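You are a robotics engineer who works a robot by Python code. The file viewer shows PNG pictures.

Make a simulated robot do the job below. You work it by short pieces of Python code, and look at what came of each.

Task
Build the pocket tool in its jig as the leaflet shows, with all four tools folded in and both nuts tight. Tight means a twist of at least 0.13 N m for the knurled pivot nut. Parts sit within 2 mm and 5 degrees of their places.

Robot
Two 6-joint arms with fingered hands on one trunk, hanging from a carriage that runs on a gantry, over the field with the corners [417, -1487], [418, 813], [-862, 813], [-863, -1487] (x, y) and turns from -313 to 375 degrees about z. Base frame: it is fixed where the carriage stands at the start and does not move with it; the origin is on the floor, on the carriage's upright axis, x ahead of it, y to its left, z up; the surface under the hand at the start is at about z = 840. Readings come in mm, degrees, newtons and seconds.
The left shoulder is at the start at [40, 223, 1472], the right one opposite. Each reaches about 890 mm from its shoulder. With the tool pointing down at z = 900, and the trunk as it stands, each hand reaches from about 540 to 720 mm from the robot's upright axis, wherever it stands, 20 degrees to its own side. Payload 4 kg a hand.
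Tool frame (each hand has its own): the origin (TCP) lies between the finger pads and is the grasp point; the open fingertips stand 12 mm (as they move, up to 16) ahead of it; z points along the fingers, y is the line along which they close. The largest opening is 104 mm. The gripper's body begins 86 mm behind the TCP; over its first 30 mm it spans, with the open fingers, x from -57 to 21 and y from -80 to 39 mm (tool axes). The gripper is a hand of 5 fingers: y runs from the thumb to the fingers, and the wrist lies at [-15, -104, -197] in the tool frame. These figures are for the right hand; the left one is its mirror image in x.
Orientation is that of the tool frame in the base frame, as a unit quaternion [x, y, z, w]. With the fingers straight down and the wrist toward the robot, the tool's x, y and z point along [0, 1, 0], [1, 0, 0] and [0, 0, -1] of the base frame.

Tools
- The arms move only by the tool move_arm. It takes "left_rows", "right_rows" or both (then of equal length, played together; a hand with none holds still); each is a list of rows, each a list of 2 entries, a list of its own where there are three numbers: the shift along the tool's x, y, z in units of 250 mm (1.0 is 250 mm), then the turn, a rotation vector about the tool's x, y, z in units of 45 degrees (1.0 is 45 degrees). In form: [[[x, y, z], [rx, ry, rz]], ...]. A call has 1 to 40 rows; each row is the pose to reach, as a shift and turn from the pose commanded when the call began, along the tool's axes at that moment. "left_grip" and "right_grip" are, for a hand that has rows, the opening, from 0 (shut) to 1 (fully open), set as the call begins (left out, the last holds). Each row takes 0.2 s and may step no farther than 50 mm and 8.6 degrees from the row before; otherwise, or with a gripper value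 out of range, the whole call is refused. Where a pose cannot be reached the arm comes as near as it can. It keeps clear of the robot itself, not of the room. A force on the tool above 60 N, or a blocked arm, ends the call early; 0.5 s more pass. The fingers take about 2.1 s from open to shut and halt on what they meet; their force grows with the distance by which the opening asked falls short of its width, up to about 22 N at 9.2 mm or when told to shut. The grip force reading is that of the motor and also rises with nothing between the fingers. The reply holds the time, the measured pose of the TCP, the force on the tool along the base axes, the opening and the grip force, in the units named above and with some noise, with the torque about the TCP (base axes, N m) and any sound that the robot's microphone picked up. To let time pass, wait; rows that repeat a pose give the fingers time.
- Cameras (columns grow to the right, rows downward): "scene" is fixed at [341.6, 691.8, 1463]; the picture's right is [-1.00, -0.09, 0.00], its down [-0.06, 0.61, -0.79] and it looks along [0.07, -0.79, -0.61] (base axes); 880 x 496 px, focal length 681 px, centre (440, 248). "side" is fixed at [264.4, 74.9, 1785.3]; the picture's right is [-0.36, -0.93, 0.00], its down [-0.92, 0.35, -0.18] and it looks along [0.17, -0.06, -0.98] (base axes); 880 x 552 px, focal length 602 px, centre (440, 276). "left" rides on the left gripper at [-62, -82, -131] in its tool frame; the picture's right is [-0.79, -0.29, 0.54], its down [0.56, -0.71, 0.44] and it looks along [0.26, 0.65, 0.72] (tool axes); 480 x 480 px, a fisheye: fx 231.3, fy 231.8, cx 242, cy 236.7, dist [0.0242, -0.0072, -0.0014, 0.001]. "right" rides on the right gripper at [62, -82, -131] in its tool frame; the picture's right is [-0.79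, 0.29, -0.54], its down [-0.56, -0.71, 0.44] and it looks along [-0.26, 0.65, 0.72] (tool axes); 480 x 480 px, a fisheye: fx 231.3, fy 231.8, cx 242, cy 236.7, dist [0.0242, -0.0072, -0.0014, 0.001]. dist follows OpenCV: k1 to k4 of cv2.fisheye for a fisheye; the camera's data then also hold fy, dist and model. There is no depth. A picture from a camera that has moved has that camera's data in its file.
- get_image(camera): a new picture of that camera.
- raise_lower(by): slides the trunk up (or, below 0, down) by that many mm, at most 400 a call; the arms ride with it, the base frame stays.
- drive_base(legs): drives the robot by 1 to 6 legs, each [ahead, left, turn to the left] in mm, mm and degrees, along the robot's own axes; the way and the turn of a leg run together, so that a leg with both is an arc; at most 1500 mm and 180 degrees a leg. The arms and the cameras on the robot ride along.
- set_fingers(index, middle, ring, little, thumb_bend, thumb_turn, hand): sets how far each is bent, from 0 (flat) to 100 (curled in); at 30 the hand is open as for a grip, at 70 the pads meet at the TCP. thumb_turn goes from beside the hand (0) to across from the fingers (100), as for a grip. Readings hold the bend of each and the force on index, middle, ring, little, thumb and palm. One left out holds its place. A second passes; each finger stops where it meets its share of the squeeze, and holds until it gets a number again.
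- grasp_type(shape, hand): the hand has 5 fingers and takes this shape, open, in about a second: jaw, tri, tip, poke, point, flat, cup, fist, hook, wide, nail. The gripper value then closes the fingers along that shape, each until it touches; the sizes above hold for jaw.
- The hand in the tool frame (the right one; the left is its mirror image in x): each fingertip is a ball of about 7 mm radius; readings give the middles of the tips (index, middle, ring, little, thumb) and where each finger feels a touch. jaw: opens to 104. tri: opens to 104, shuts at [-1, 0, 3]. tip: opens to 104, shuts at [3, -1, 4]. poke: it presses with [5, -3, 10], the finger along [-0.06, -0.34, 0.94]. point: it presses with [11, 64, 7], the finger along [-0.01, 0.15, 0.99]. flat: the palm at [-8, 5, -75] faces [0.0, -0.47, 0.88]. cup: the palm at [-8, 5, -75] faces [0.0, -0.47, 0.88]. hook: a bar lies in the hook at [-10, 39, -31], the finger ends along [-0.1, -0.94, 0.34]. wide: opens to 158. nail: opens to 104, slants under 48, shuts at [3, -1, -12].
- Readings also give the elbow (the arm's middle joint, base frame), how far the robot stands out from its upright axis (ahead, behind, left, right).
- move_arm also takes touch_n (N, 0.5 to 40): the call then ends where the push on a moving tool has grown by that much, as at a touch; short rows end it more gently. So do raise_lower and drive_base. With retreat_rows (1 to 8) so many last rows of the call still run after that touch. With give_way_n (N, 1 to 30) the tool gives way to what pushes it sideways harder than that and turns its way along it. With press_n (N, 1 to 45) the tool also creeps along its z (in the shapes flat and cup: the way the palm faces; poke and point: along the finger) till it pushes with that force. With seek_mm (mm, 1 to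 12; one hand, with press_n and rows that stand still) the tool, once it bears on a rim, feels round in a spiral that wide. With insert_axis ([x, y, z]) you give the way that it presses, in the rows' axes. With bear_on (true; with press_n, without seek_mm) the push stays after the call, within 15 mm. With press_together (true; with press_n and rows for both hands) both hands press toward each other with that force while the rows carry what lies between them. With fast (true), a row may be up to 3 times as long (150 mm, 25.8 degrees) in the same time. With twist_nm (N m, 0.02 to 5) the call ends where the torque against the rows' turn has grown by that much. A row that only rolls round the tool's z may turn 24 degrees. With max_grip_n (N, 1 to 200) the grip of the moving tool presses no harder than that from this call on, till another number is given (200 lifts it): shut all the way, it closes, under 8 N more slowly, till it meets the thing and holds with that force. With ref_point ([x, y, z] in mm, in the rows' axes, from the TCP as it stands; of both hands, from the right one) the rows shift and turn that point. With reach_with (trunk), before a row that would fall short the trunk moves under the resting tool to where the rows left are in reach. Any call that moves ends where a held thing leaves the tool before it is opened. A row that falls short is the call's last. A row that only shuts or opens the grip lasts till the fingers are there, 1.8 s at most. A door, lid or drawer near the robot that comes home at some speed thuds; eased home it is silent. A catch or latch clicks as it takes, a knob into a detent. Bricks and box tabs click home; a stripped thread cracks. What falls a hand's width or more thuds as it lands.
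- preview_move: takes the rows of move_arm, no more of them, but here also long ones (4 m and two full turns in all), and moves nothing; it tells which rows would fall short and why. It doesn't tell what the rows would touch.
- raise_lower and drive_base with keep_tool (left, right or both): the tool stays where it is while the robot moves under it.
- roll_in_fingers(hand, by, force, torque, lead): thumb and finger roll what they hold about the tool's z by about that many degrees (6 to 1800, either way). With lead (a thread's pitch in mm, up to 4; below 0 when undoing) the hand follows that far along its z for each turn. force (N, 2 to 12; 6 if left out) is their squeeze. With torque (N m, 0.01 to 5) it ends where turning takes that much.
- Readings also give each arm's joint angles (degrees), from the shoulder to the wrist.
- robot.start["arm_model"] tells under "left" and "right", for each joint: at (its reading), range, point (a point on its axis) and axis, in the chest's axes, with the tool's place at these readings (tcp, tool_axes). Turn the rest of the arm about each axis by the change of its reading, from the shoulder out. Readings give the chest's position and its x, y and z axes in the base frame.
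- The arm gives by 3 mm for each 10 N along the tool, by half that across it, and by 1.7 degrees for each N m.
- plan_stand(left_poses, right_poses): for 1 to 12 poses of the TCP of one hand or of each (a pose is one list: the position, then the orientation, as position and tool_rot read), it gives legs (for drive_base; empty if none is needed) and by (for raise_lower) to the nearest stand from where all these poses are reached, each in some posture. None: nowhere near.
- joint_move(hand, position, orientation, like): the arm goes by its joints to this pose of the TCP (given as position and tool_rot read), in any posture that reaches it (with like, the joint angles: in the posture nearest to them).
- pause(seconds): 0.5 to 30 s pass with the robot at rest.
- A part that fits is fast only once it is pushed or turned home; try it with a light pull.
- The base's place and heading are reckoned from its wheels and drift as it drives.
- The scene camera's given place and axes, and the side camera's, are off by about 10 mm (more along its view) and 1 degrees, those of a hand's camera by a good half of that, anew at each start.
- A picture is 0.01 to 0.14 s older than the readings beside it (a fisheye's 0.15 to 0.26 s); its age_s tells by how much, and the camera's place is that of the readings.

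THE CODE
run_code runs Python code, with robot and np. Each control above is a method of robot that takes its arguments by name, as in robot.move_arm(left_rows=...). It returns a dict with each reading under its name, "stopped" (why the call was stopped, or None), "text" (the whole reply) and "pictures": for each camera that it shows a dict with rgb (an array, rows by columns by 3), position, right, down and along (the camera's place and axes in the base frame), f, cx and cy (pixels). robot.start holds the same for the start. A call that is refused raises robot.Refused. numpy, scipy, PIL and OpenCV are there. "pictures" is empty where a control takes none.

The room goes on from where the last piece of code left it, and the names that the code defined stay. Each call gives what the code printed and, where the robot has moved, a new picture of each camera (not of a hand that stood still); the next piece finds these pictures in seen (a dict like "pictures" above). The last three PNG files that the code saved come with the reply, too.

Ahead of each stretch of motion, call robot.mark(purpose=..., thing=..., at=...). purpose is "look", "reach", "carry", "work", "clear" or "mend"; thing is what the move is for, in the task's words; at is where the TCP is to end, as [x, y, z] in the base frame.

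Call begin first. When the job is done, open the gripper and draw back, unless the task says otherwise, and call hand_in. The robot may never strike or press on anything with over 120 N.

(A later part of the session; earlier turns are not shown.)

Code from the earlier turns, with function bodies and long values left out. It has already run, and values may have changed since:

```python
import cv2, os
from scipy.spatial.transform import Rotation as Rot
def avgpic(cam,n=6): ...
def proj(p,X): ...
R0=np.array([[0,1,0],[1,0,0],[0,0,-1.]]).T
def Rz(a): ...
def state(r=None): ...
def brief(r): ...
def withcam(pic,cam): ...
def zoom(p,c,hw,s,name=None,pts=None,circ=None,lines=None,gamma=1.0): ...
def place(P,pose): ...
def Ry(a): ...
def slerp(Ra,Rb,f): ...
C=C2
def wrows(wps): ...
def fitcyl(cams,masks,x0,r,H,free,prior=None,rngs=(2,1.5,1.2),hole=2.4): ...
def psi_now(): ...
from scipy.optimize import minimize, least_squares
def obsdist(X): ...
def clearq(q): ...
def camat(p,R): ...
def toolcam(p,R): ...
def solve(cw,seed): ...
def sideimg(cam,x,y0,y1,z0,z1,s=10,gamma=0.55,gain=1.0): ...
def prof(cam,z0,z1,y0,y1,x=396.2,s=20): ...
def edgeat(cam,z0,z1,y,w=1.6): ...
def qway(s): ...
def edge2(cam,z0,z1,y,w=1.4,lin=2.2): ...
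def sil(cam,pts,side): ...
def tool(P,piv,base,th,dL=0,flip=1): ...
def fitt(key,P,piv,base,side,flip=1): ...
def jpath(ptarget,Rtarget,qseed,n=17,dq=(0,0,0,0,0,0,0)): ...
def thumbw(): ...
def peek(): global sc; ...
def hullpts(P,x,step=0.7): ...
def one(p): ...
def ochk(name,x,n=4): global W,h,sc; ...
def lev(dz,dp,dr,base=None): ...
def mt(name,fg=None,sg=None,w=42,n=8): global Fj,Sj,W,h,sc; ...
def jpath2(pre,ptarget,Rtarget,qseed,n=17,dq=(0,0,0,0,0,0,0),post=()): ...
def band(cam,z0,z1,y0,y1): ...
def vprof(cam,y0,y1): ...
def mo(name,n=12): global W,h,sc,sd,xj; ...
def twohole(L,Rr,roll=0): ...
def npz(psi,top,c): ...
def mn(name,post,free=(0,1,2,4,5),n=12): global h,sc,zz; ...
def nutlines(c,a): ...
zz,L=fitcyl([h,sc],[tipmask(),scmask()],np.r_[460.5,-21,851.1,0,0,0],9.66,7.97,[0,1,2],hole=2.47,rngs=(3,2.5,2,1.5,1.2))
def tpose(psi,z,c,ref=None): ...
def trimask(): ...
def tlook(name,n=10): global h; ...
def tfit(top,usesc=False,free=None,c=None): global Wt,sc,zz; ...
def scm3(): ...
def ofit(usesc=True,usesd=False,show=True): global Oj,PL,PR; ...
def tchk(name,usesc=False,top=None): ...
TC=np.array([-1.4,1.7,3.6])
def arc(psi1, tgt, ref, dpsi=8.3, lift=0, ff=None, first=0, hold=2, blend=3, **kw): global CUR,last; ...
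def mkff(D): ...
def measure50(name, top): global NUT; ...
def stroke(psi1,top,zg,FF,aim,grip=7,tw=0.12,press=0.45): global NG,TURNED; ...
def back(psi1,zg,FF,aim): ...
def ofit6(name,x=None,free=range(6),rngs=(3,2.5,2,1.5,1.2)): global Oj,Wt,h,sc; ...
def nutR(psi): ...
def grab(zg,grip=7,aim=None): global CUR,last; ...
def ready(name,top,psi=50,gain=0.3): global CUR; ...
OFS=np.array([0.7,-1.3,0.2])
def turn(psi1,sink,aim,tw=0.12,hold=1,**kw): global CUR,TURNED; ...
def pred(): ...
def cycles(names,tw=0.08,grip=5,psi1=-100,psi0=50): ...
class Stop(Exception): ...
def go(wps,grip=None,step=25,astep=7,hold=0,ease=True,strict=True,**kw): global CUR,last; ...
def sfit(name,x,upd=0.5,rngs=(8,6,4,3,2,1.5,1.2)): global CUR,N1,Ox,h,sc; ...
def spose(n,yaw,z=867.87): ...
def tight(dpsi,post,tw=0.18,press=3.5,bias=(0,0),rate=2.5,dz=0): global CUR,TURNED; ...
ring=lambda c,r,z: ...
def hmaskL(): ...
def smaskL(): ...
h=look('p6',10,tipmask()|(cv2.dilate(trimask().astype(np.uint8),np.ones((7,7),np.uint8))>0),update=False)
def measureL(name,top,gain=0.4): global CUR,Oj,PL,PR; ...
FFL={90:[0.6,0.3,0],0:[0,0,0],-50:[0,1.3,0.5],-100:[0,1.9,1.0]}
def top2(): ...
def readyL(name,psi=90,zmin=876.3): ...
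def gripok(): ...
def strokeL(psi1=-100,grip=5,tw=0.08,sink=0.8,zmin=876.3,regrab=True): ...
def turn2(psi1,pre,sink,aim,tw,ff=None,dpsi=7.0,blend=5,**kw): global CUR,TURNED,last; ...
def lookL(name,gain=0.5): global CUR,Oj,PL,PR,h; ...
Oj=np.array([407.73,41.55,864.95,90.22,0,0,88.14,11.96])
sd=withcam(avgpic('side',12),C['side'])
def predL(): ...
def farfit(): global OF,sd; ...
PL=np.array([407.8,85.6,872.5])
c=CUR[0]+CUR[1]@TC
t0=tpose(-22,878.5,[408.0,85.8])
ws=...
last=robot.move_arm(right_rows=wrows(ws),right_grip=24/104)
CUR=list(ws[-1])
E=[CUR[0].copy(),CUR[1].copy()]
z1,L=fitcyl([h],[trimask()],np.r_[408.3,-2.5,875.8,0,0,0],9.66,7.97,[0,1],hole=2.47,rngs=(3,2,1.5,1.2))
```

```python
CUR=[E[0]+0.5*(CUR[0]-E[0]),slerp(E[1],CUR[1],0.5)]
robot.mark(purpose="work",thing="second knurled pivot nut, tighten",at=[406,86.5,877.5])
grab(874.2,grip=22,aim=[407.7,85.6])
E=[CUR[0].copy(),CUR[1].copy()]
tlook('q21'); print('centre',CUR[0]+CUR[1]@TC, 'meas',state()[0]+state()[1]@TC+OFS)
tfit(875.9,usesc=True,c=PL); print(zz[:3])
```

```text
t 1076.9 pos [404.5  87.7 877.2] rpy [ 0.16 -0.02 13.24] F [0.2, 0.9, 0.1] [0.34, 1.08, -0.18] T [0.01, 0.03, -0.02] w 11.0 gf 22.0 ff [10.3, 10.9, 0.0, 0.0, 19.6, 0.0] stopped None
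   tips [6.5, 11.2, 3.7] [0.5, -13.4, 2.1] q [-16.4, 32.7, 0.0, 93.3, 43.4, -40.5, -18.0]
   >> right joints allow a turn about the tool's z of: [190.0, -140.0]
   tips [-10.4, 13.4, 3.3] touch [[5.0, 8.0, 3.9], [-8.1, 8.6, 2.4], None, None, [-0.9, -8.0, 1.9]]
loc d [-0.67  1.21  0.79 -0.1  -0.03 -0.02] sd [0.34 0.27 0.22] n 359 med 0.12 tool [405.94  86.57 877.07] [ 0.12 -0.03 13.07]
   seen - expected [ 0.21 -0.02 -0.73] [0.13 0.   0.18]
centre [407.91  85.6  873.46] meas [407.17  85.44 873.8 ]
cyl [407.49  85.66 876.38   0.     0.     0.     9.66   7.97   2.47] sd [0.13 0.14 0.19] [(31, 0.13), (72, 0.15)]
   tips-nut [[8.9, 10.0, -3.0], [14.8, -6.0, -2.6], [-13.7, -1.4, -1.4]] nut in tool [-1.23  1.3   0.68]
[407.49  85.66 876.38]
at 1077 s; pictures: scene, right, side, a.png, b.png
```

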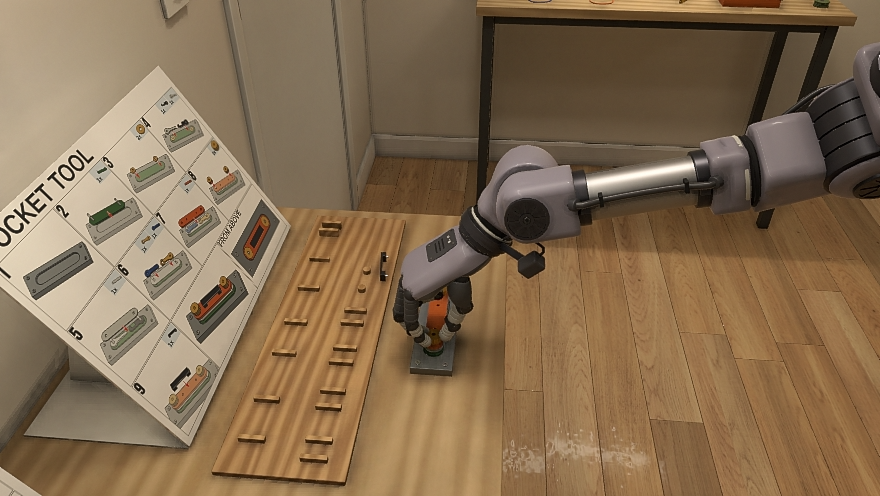

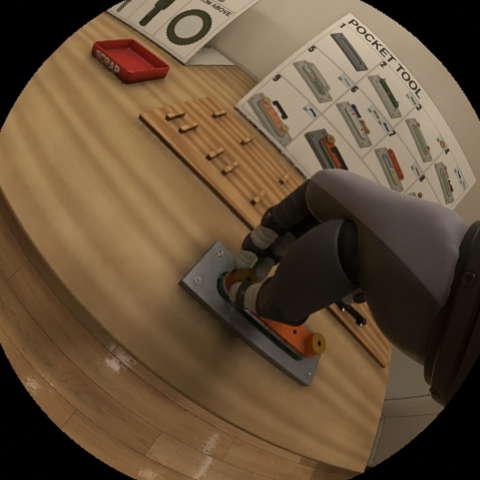

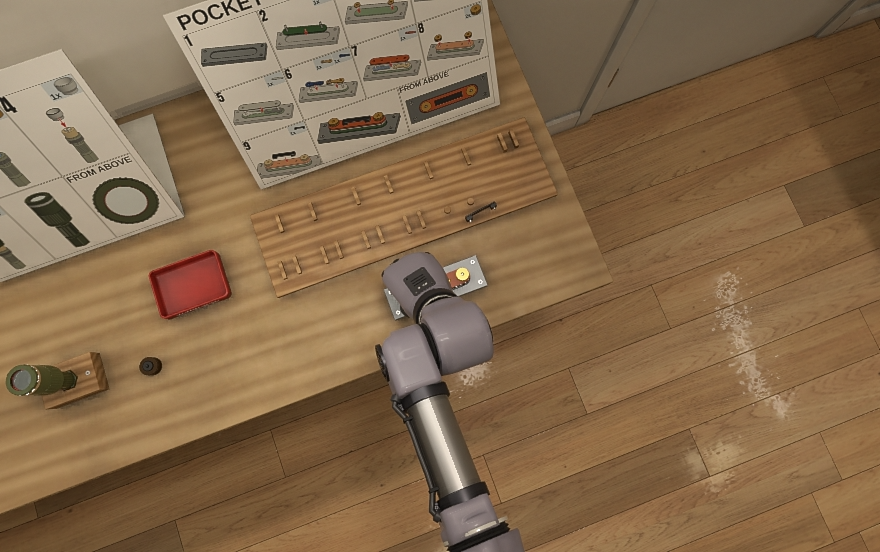

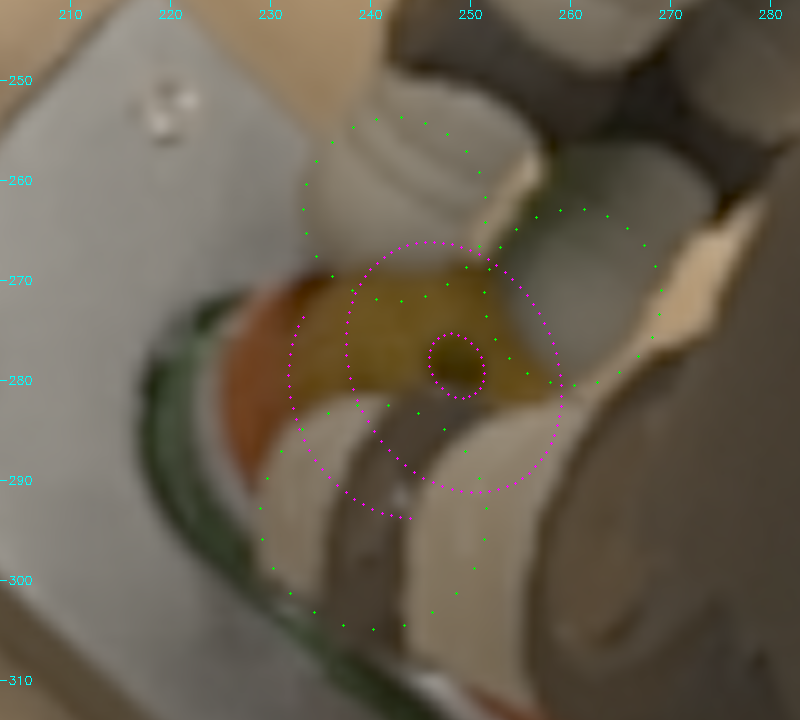

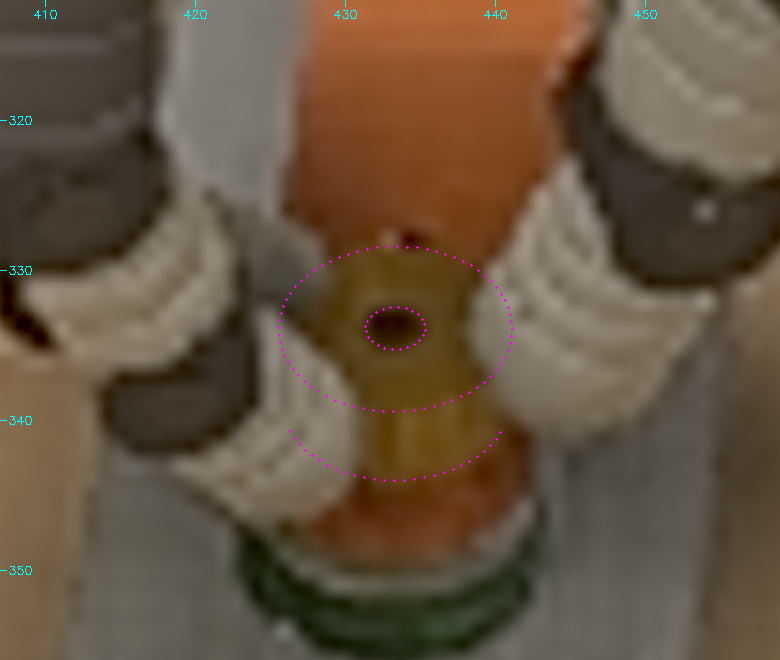

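```python
CUR=[E[0]+0.4*(CUR[0]-E[0]),slerp(E[1],CUR[1],0.5)]
c=CUR[0]+CUR[1]@TC; print(c)
turn2(-15,0.8,0.05,[c[0]+0.2,c[1]],0.145,ff=mkff(FFL),dpsi=6,blend=2)
print(farfit())
E=[CUR[0].copy(),CUR[1].copy()]
tlook('q22'); print('centre',CUR[0]+CUR[1]@TC, 'meas',state()[0]+state()[1]@TC+OFS)
sc=withcam(avgpic('scene',12),C['scene']); zoom(sc,(433,335),(26,22),15,'c.png',gamma=0.7)
zoom(h,(243,278),(40,36),10,'a.png',gamma=0.6)
```

```text
[407.79  85.6  873.91]
t 1079.2 pos [406.7  89.1 877.1] rpy [  0.37   0.29 -14.63] F [1.3, 1.4, 0.2] [0.86, 3.16, 1.46] T [-0.02, -0.05, 0.14] w 10.7 gf 21.9 ff [16.3, 12.8, 0.1, 0.0, 19.5, 0.0] stopped stopped in row 8 (right hand): the torque grew by the amount asked; the commanded pose is now the measured one
   tips [6.4, 10.0, 2.8] [-2.9, -12.9, 1.6] q [-17.0, 23.6, 0.0, 93.5, 9.5, -41.2, 23.1]
   >> right joints allow a turn about the tool's z of: [160.0, -170.0]
   >> stopped in row 8 (right hand): the torque grew by the amount asked; the commanded pose is now the measured one
   turned 1712 [[6.4, 10.0, 2.8], [-10.1, 13.2, 3.6], [-26.0, -4.2, -66.3], [-43.1, -7.8, -71.4], [-2.9, -12.9, 1.6]] [[2.4, 7.7, 2.9], [-6.5, 10.0, 3.7], None, None, [-1.9, -7.8, 1.7]]
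cyl [408.23  -2.9  875.8    0.     0.     0.     9.66   7.97   2.47] sd [0.11 0.11] [(122, 0.23)]
[408.23  -2.9 ]
loc d [-0.24  0.25  0.87  0.01 -0.03  0.02] sd [0.31 0.38 0.37] n 285 med 0.19 tool [406.64  88.25 877.34] [  0.17   0.3  -14.57]
   seen - expected [-0.07  0.9   0.67] [-0.2   0.05  0.06]
centre [407.92  86.49 873.73] meas [408.68  86.04 873.68]
at 1079 s; pictures: scene, right, side, b.png, c.png, a.png
```

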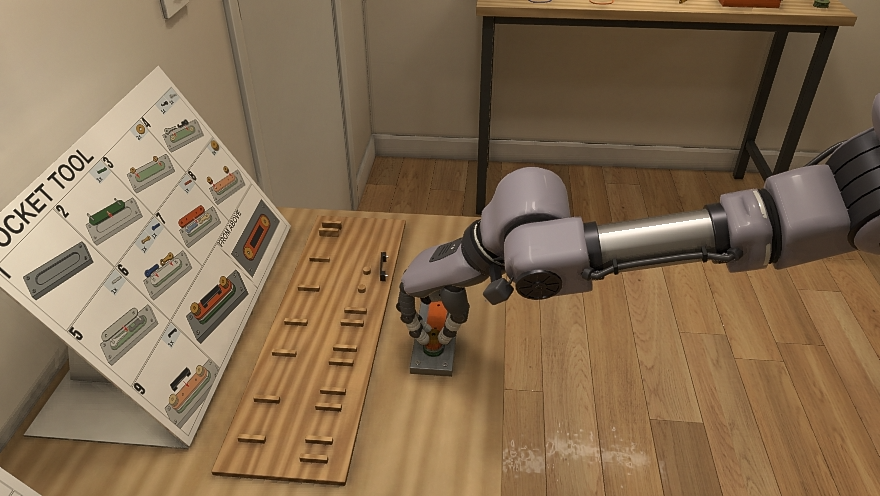

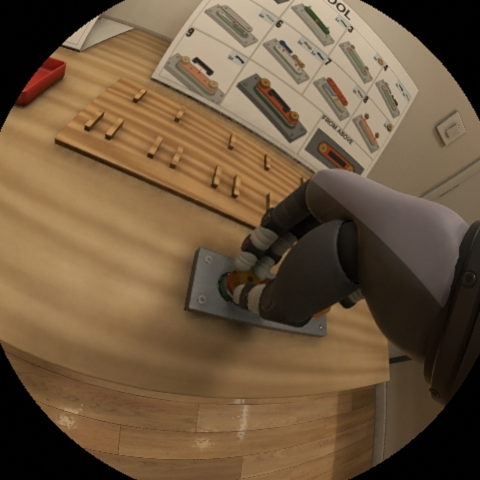

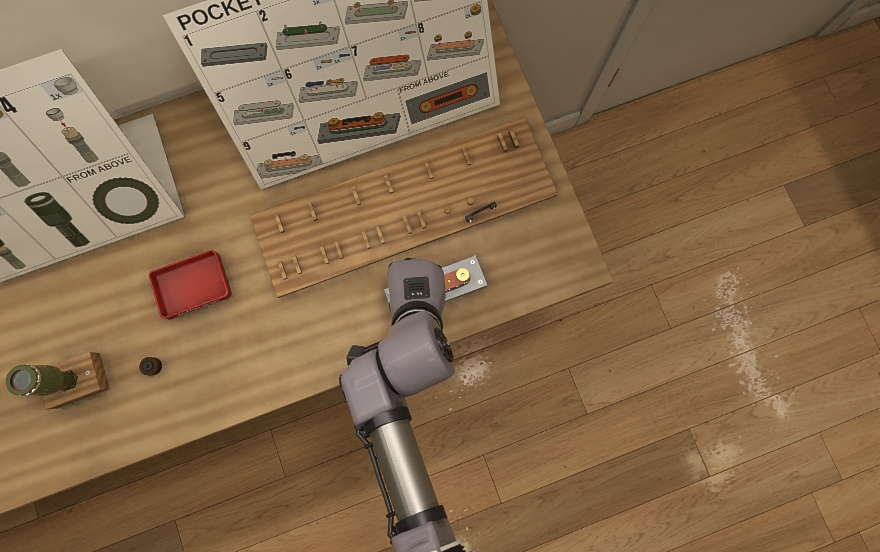

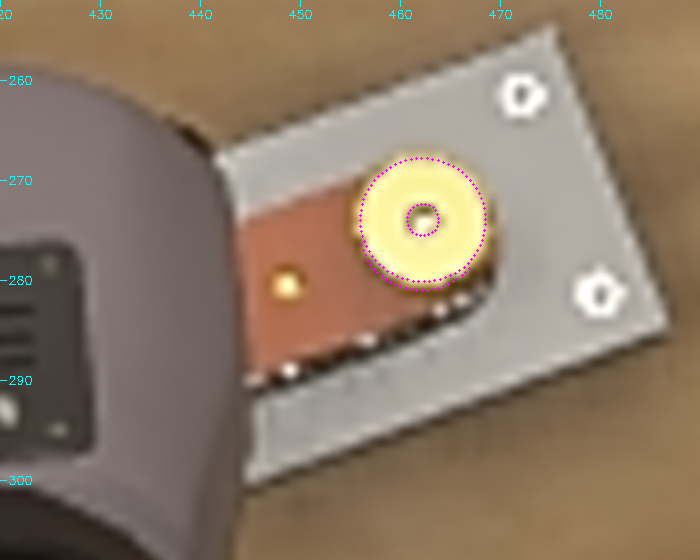

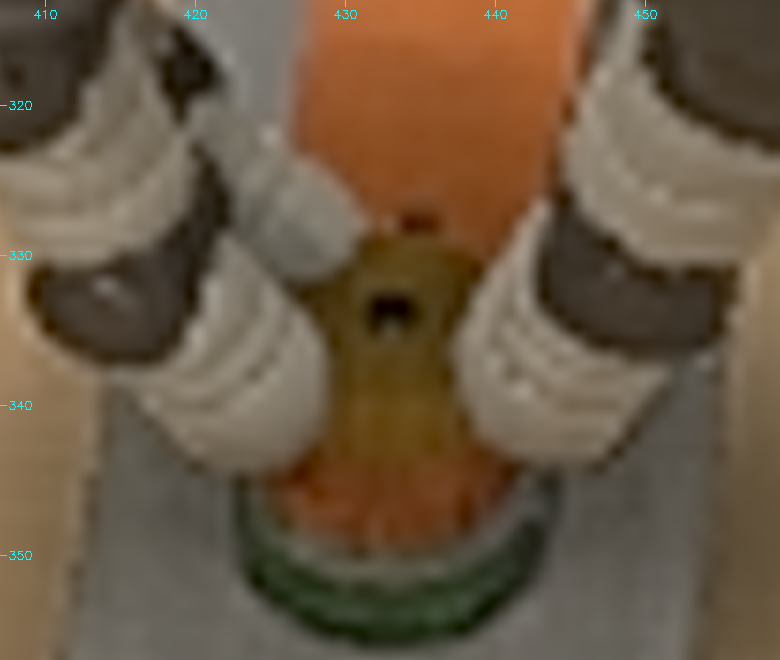

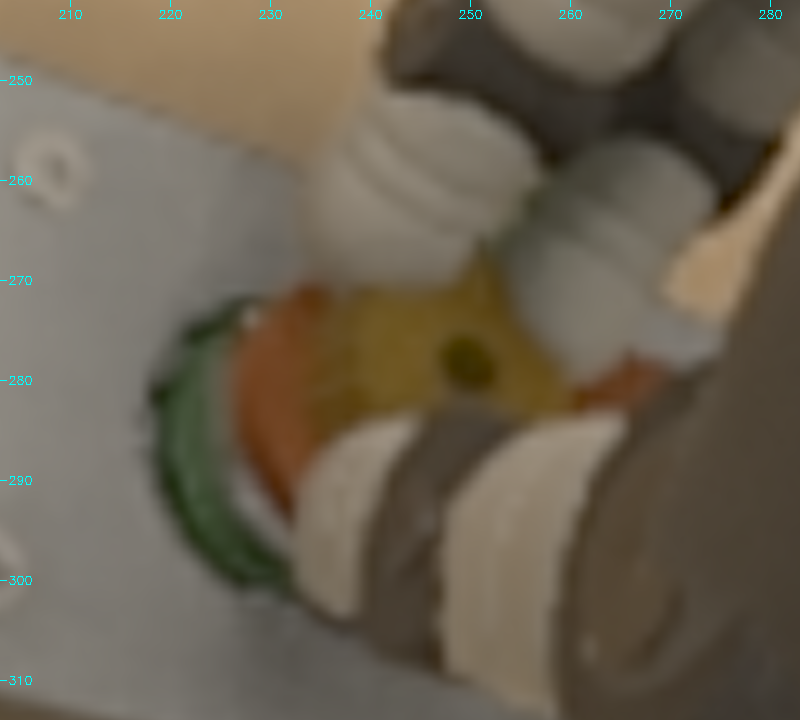

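```python
c=CUR[0]+CUR[1]@TC; print(c)
turn2(psi_now()-13,0.5,0.0,[c[0],c[1]-0.2],0.06,ff=mkff(FFL),dpsi=4.5,blend=2)
TT=[last['right_wrist_torque'][2]]
for i in range(2):
    last=robot.pause(seconds=0.5); TT.append(last['right_wrist_torque'][2])
brief(last); print(TT)
print(farfit())
E=[CUR[0].copy(),CUR[1].copy()]
tlook('q23'); print('centre',CUR[0]+CUR[1]@TC, 'meas',state()[0]+state()[1]@TC+OFS)
sc=withcam(avgpic('scene',12),C['scene']); zoom(sc,(433,335),(26,22),15,'c.png',gamma=0.7)
zoom(h,(243,278),(40,36),10,'a.png',gamma=0.6)
```

```text
[407.92  86.49 873.73]
t 1081.3 pos [408.4  90.  877.1] rpy [  0.59  -0.36 -27.23] F [2.0, 2.8, 2.2] [1.4, 3.33, 2.08] T [0.02, -0.05, 0.2] w 10.8 gf 22.4 ff [17.5, 11.5, 0.1, 0.1, 20.1, 0.1] stopped None
   tips [5.7, 10.1, 3.2] [-0.7, -12.6, 1.3] q [-16.0, 19.9, 0.0, 92.2, -3.5, -44.2, 39.8]
   >> right joints allow a turn about the tool's z of: [150.0, -180.0]
   turned 1725 [[5.7, 10.1, 3.2], [-9.3, 12.4, 2.1], [-26.0, -4.2, -66.3], [-43.1, -7.8, -71.4], [-0.7, -12.6, 1.3]] [[3.2, 7.6, 2.5], [-7.6, 10.2, 3.0], None, None, [0.7, -7.4, 2.9]]
t 1082.4 pos [408.4  90.  877.1] rpy [  0.59  -0.36 -27.23] F [1.5, 4.6, 2.6] [1.06, 3.99, 2.06] T [-0.01, -0.03, 0.21] w 10.8 gf 22.0 ff [17.4, 11.6, 0.0, 0.1, 20.0, 0.0] stopped None
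   tips [5.7, 10.1, 3.2] [-0.7, -12.6, 1.3] q [-16.0, 19.9, 0.0, 92.2, -3.5, -44.2, 39.8]
[0.2, 0.15, 0.21]
cyl [407.92  -2.86 875.8    0.     0.     0.     9.66   7.97   2.47] sd [0.11 0.11] [(122, 0.24)]
[407.92  -2.86]
loc d [-0.15  0.25  0.86 -0.03 -0.01  0.06] sd [0.3  0.37 0.35] n 317 med 0.31 tool [408.08  88.09 877.16] [  0.33  -0.29 -27.28]
   seen - expected [ 1.02 -0.22  0.33] [ 0.15 -0.41  0.3 ]
centre [408.98  86.08 873.56] meas [410.01  86.7  873.7 ]
at 1082 s; pictures: scene, right, side, b.png, c.png, a.png
```

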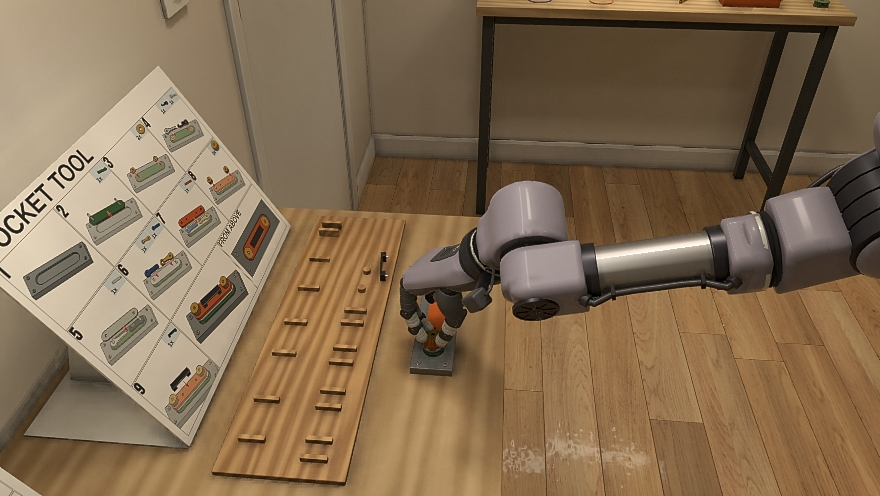

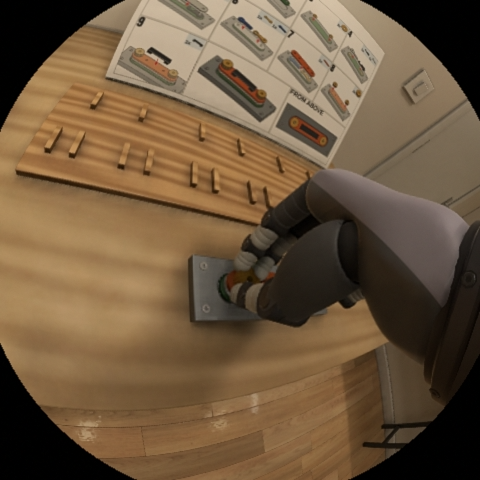

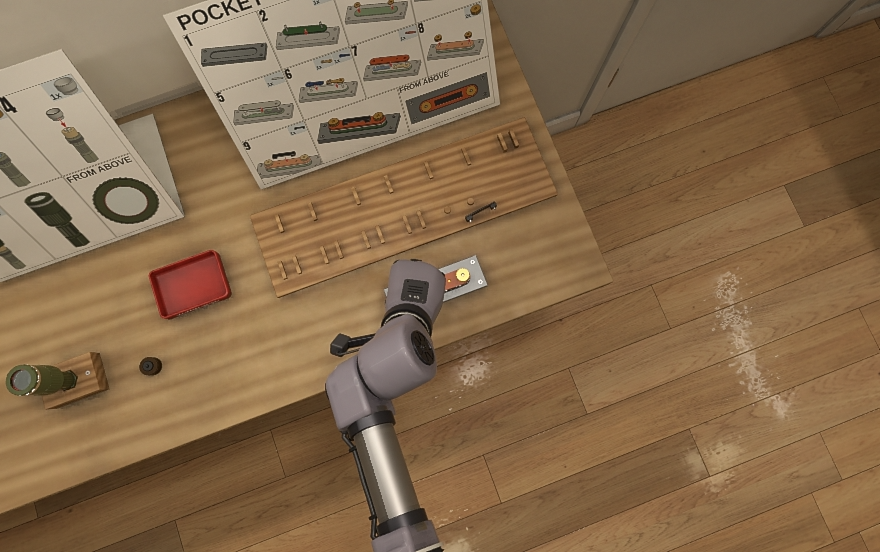

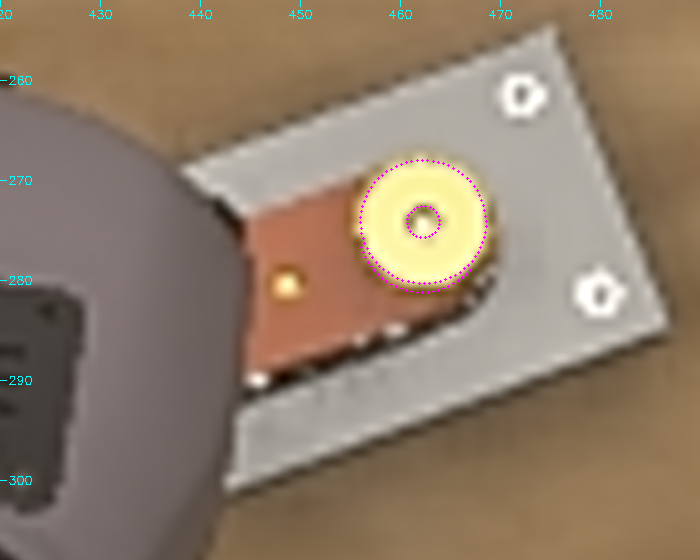

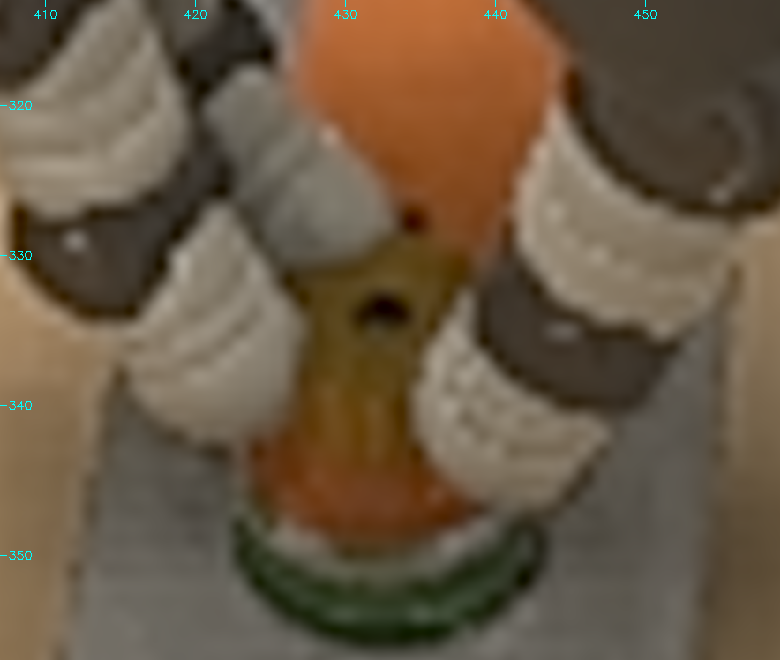

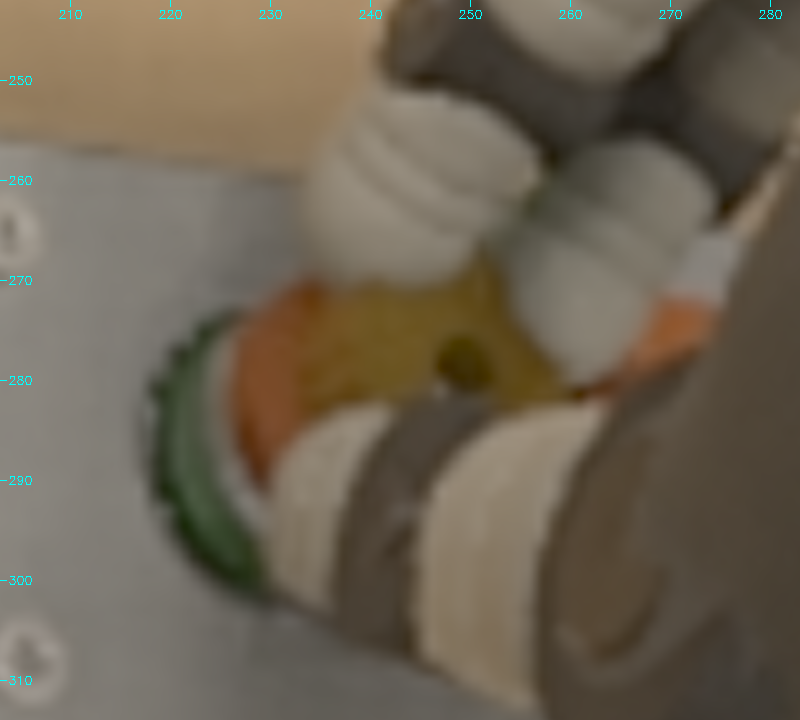

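```python
p0=robot.start['pictures']; print(p0.keys())
s0=dict(p0['side']); s0['f32']=s0['rgb'].astype(np.float32)
zoom(s0,(480,185),(70,70),6,'a.png',gamma=0.8)
c0=dict(p0['scene']); c0['f32']=c0['rgb'].astype(np.float32)
zoom(c0,(355,270),(55,55),8,'b.png',gamma=0.8)
c=C['p2']; zoom(c,(138,127),(42,24),13,'c.png',gamma=0.5)
print(list(C.keys()))
```

```text
dict_keys(['scene', 'right', 'left', 'side'])
['v0', 'v1', 'v2', 'v3', 'v4', 'l0', 'side', 'scene', 'g1', 'g2', 'g3', 'g4', 'g5', 'g6', 'g7', 'w1', 'w2', 'w3', 'w4', 'w5', 'w6', 'w7', 'b1', 'b2', 'b3', 'b4', 'b5', 'b6', 'b7', 'b8', 'd1', 'd2', 'd3', 'd4', 'd5', 'd6', 'd7', 'd8', 'd9', 'd10', 'd11', 'd12', 'd13', 'd14', 'd15', 'd16', 'd17', 'o1', 'o2', 'o3', 'o4', 'o5', 'o6', 'sc_o6', 'o7', 'o8', 'o9', 'o10', 'o11', 'o12', 'o13', 'o14', 'o15', 'o16', 'o17', 'o18', 'sd18', 'sc18', 'l1', 'l2', 'l3', 'l4', 'l5', 'l6', 'l7', 'l8', 'f0', 'f1', 'f2', 'f3', 'f4', 'f5', 'f6', 'f7', 'f8', 'f9', 'f10', 'f11', 'f12', 'f13', 'f14', 'f15', 'f16', 's1', 's2', 's3', 's4', 's5', 's6', 's7', 's8', 's9', 's10', 's11', 'n1', 'n2', 'n3', 'n4', 'n5', 'n6', 'n7', 'm1', 'm2', 'sc_m2', 'sd_m2', 'm3', 'm4', 'm5', 'm6', 'm7', 'm8', 'm9', 'm10', 'm11', 'm12', 'm13', 'm14', 'm15', 'm16', 'u1', 'u2', 'u3', 'u4', 'u5', 'u6', 'u7', 'u8', 'u9', 'u10', 'u11', 'r1', 'r2', 'r3', 'r4', 'r5', 'r6', 'r7', 'op1', 'op2', 'op3', 'op4', 'op5', 'op6', 'op7', 'op8', 'op9', 'op10', 'op11', 'op12', 'op13', 'op14', 'op15', 'op16', 'op17', 'op18', 'op19', 'op20', 'op21', 'op22', 'op23', 'f90', 'f91', 'f100', 'f101', 'p1', 'p2', 'p3', 'p4', 'p5', 'p6', 'p7', 'k1', 'k2', 'k3', 'k4', 'k5', 'k6', 'k7', 'k8', 'k9', 'k10', 'k11', 'k12', 'k13', 'k14', 'k15', 'k16', 'k17', 'k18', 'dr1', 'n8', 'n9', 'x1', 'x2', 'x3', 'x4', 'x5', 'x6', 'x7', 't1', 't2', 't3', 'q1', 'q2', 'q3',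 'q4', 'q5', 'q6', 'q7', 'q8', 'q9', 'q10', 'q11', 'q12', 'q13', 'q14', 'q15', 'q16', 'q17', 'q18', 'q19', 'q20', 'q21', 'q22', 'q23']
at 1082 s; pictures: a.png, b.png, c.png
```

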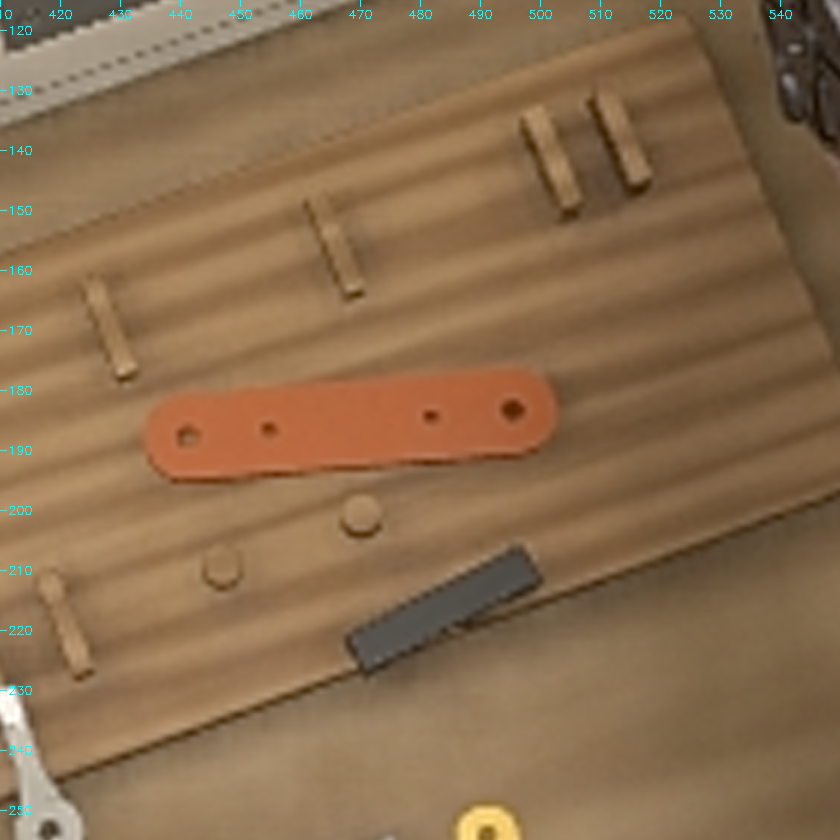

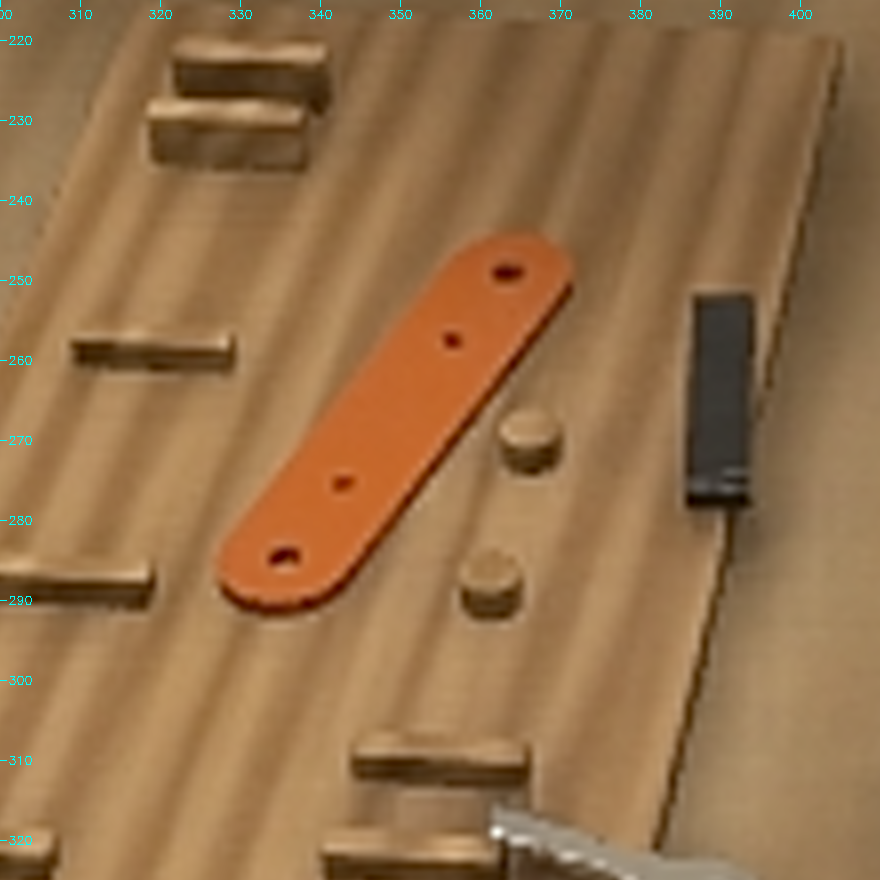

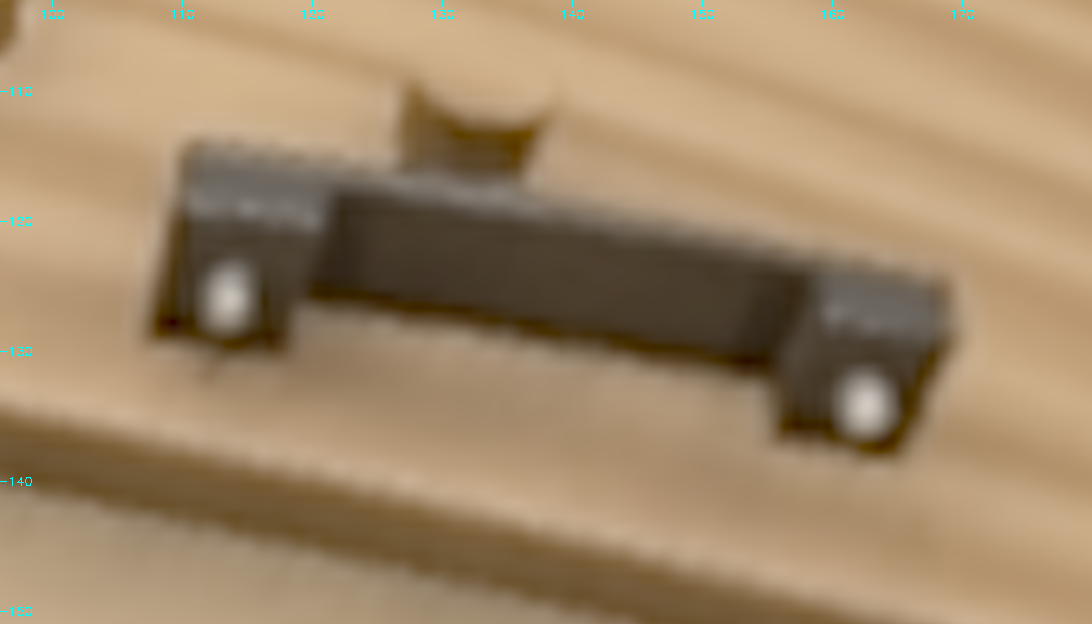

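```python
ARM={s:robot.start['arm_model'][s] for s in ('left','right')}
def fk2(side,q,base,zc=1471.5):
    A=ARM[side]; P=np.array(A['point']); Ax=np.array(A['axis']); q0=np.array(A['at'])
    R=np.eye(3); t=np.zeros(3); pts=[]
    for i in range(7):
        pts.append(R@P[i]+t)
        if i==2: continue
        Ri=Rot.from_rotvec(Ax[i]/np.linalg.norm(Ax[i])*np.radians(q[i]-q0[i])).as_matrix()
        t=R@(P[i]-Ri@P[i])+t; R=R@Ri
    Rc=Rz(base[2]); pc=np.array([base[0],base[1],zc])
    return pc+Rc@(R@np.array(A['tcp'])+t),Rc@R@np.array(A['tool_axes']).T,pc+np.array(pts)@Rc.T
def ik2(side,p,R,q0,base,zc=1471.5):
    idx=[0,1,3,4,5,6]; Q=np.array(ARM[side]['range'])
    def f(z):
        q=np.zeros(7); q[idx]=z; a,b,_=fk2(side,q,base,zc); return np.r_[a-p,3*np.degrees(Rot.from_matrix(b@R.T).as_rotvec())]
    s=least_squares(f,np.clip(np.array(q0,float)[idx],Q[idx,0]+1,Q[idx,1]-1),bounds=(Q[idx,0],Q[idx,1])); q=np.zeros(7); q[idx]=s.x; return q,np.abs(s.fun).max()
print(fk2('right',last['right_joint angles'],(30.5,529,-0.55))[0],state()[0], fk2('left',last['left_joint angles'],(30.5,529,-0.55))[0],last['left_position'])
print(ARM['right']['range'])
fL=np.array([0.06,-0.34,0.94]); fL/=np.linalg.norm(fL); TIPL=np.array([-5,-3,10.])
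def pokeR(psi,lean=0):
    # finger straight down (lean>0: the finger's root leans toward the wrist side)
    f=R0@fL; ax=np.cross(f,[0,0,-1]); Ra=Rot.from_rotvec(ax/np.linalg.norm(ax)*np.arccos(-f[2])).as_matrix()
    return Rz(psi)@Ry(-lean)@Ra@R0
print(pokeR(0)@fL,pokeR(0,10)@fL,pokeR(0)@np.array([15,-104,-197]))
for base in [(30,330,0),(-30,300,0),(-60,250,0),(-100,200,0),(-100,120,0),(-140,50,0)]:
    print(base)
    for ps in (60,35,10):
        t=tpose(ps,874,[408,-2]); q,e=ik2('right',t[0],t[1],[0,30,0,70,60,-60,-50],base); print('   R',ps,q.round(0),round(e,1))
    for ps in (-40,-60,-80):
        R=pokeR(ps); p=np.array([408,86,875.8])-R@TIPL; q,e=ik2('left',p,R,[0,20,0,80,-40,-50,40],base); print('   L',ps,q.round(0),round(e,1),fk2('left',q,base)[2][[3,5]].round(0).tolist())
```

```text
[407.86  88.79 877.59] [408.4  90.  877.1] [ 600.15  831.51 1100.18] [599.5, 830.9, 1099.3]
[[-66.0, 170.0], [-23.0, 147.0], [0.0, 0.0], [2.0, 144.0], [-164.0, 164.0], [-115.0, 115.0], [-172.0, 172.0]]
[-0.  0. -1.] [ 0.17  0.   -0.98] [-164.55   25.68  148.71]
(30, 330, 0)
   R 60 [ -7.  26.   0.  93.  59. -68. -67.] 0.0
   R 35 [-14.  22.   0.  99.  45. -54. -40.] 0.0
   R 10 [-17.  15.   0. 101.  20. -47. -10.] 0.0
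   L -40 [  28.  -23.    0.    2.  133.  -37. -164.] 45.4 [[243.0, 419.0, 1205.0], [311.0, 258.0, 935.0]]
   L -60 [  36.  -23.    0.    2.   96.  -40. -133.] 46.8 [[279.0, 419.0, 1232.0], [379.0, 291.0, 953.0]]
   L -80 [  40.  -23.    0.    2.   77.  -50. -124.] 42.2 [[298.0, 419.0, 1249.0], [425.0, 310.0, 974.0]]
(-30, 300, 0)
   R 60 [  4.  18.   0.  84.  52. -72. -68.] 0.0
   R 35 [ -3.  15.   0.  92.  38. -59. -42.] 0.0
   R 10 [ -7.   8.   0.  94.  15. -51. -12.] 0.0
   L -40 [  35.  -23.    0.    2.  128.  -25. -156.] 37.2 [[216.0, 389.0, 1229.0], [314.0, 231.0, 967.0]]
   L -60 [  42.  -23.    0.    2.   83.  -35. -119.] 27.9 [[245.0, 389.0, 1257.0], [379.0, 273.0, 987.0]]
   L -80 [  45.  -23.    0.    2.   69.  -46. -115.] 22.1 [[257.0, 389.0, 1271.0], [413.0, 287.0, 1008.0]]
(-60, 250, 0)
   R 60 [  8.  10.   0.  81.  44. -73. -67.] 0.0
   R 35 [  2.   7.   0.  88.  30. -60. -42.] 0.0
   R 10 [ -2.  -0.   0.  89.   8. -51. -13.] 0.0
   L -40 [ 12. -23.   0.  55.  58. -36. -85.] 37.9 [[74.0, 339.0, 1167.0], [323.0, 273.0, 975.0]]
   L -60 [ 20. -23.   0.  49.  47. -49. -84.] 21.8 [[114.0, 339.0, 1183.0], [373.0, 276.0, 1004.0]]
   L -80 [ 32. -23.   0.  32.  45. -57. -92.] 5.8 [[175.0, 339.0, 1220.0], [418.0, 261.0, 1026.0]]
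(-100, 200, 0)
   R 60 [ 15.   3.   0.  73.  37. -72. -67.] 0.0
   R 35 [  9.  -1.   0.  80.  23. -59. -42.] 0.0
   R 10 [  5.  -7.   0.  81.   0. -50. -12.] 0.0
   L -40 [ 13. -23.   0.  60.  40. -37. -69.] 18.2 [[41.0, 289.0, 1170.0], [315.0, 249.0, 1010.0]]
   L -60 [ 19. -23.   0.  55.  35. -49. -74.] 0.4 [[72.0, 289.0, 1182.0], [353.0, 246.0, 1034.0]]
   L -80 [ 38. -19.   0.  27.  49. -57. -93.] 0.0 [[165.0, 314.0, 1233.0], [410.0, 254.0, 1035.0]]
(-100, 120, 0)
   R 60 [ 15.  -7.   0.  73.  26. -70. -65.] 0.0
   R 35 [  9. -11.   0.  78.  11. -57. -40.] 0.0
   R 10 [  5. -17.   0.  77. -12. -46.  -8.] 0.0
   L -40 [  6. -21.   0.  74.  28. -42. -59.] 0.0 [[6.0, 217.0, 1157.0], [301.0, 216.0, 1035.0]]
   L -60 [ 15. -15.   0.  65.  41. -57. -74.] 0.0 [[57.0, 251.0, 1160.0], [352.0, 245.0, 1035.0]]
   L -80 [ 29. -12.   0.  45.  49. -69. -90.] 0.0 [[131.0, 271.0, 1193.0], [410.0, 254.0, 1035.0]]
(-140, 50, 0)
   R 60 [ 24. -13.   0.  57.  20. -62. -63.] 0.0
   R 35 [ 17. -18.   0.  64.   4. -50. -36.] 0.0
   R 10 [ 14. -23.   0.  61. -24. -40.   2.] 0.0
   L -40 [ 13. -12.   0.  70.  37. -44. -59.] 0.0 [[3.0, 203.0, 1149.0], [301.0, 216.0, 1035.0]]
   L -60 [ 23.  -7.   0.  57.  51. -59. -77.] 0.0 [[61.0, 233.0, 1168.0], [352.0, 245.0, 1035.0]]
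   L -80 [  45.   -4.    0.   20.   59.  -66. -102.] 1.8 [[162.0, 246.0, 1248.0], [405.0, 253.0, 1038.0]]
at 1082 s; pictures: none, as the robot has not moved
```

```python
robot.mark(purpose="clear",thing="second knurled pivot nut",at=[407,80,900])
c=CUR[0]+CUR[1]@TC
ws=[(CUR[0],CUR[1])]*2+[tpose(-26,878,c),tpose(-22,887,c),tpose(-16,897,[408,80])]
last=robot.move_arm(right_rows=wrows(ws),right_grip=28/104); brief(last); assert not last['stopped']; CUR=list(ws[-1])
robot.mark(purpose="reach",thing="knurled pivot nut on the right post",at=[406,-2,915])
go([tpose(0,906,[408,55]),tpose(45,912,[408,-2])],step=14,astep=7.5,hold=2)
E=[CUR[0].copy(),CUR[1].copy()]
tlook('r8')
m=np.zeros((480,480),np.uint8)
for P_ in place(np.array([[-44,0],[44,0]]),Oj):
    u=proj(h,np.r_[P_[:2],872.]); cv2.circle(m,(int(u[0]),int(u[1])),14,1,-1)
sd=withcam(avgpic('side',10),C['side']); sc=withcam(avgpic('scene',10),C['scene'])
zL,L=fitcyl([h,sc],[trimask(),None],np.r_[408,85.7,875.8,0,0,0],9.66,7.97,[0,1,2],hole=2.47,rngs=(3,2,1.5,1.2))
zR,L2=fitcyl([h,sc],[trimask(),None],np.r_[408,-2.3,875.8,0,0,0],9.66,7.97,[0,1,2],hole=2.47,rngs=(3,2,1.5,1.2))
zoom(h,(205,265),(70,70),6,'a.png',gamma=0.7,lines=[L[0],L2[0]])
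```

```text
t 1085.4 pos [404.9  83.1 899.5] rpy [ -0.05   0.32 -16.51] F [0.1, 0.6, 0.5]  T [-0.03, 0.0, -0.01] w 29.5 gf 0.0 ff [0.0, 0.0, 0.1, 0.0, 0.0, 0.1] stopped None
   tips [6.9, 21.7, 3.4] [0.0, -21.7, 3.1] q [-18.5, 25.9, 0.0, 97.8, 8.6, -44.6, 27.7]
   >> right joints allow a turn about the tool's z of: [160.0, -170.0]
t 1087.9 pos [404.4  -1.1 915.1] rpy [ 0.06  0.15 44.46] F [-0.3, -0.1, -0.2] [-0.39, 0.15, 0.14] T [0.02, 0.0, -0.02] w 29.5 gf 0.2 ff [0.1, 0.1, 0.1, 0.1, 0.1, 0.0] stopped None
   tips [6.9, 21.7, 3.4] [0.0, -21.7, 3.1] q [-5.1, 48.9, 0.0, 75.5, 86.7, -58.4, -70.9]
   >> right joints allow a turn about the tool's z of: [230.0, -70.0]
loc d [-0.26 -0.82  0.95 -0.03 -0.09  0.01] sd [0.38 0.38 0.25] n 465 med 0.17 tool [405.06  -2.07 914.97] [-0.15  0.08 44.49]
   seen - expected [-0.75  0.15 -0.63] [-0.16 -0.05 -0.51]
cyl [408.09  85.39 875.9    0.     0.     0.     9.66   7.97   2.47] sd [0.06 0.06 0.07] [(117, 0.18), (120, 0.08)]
cyl [407.69  -2.59 876.27   0.     0.     0.     9.66   7.97   2.47] sd [0.08 0.07 0.1 ] [(100, 0.15), (116, 0.16)]
at 1088 s; pictures: scene, right, side, a.png
```

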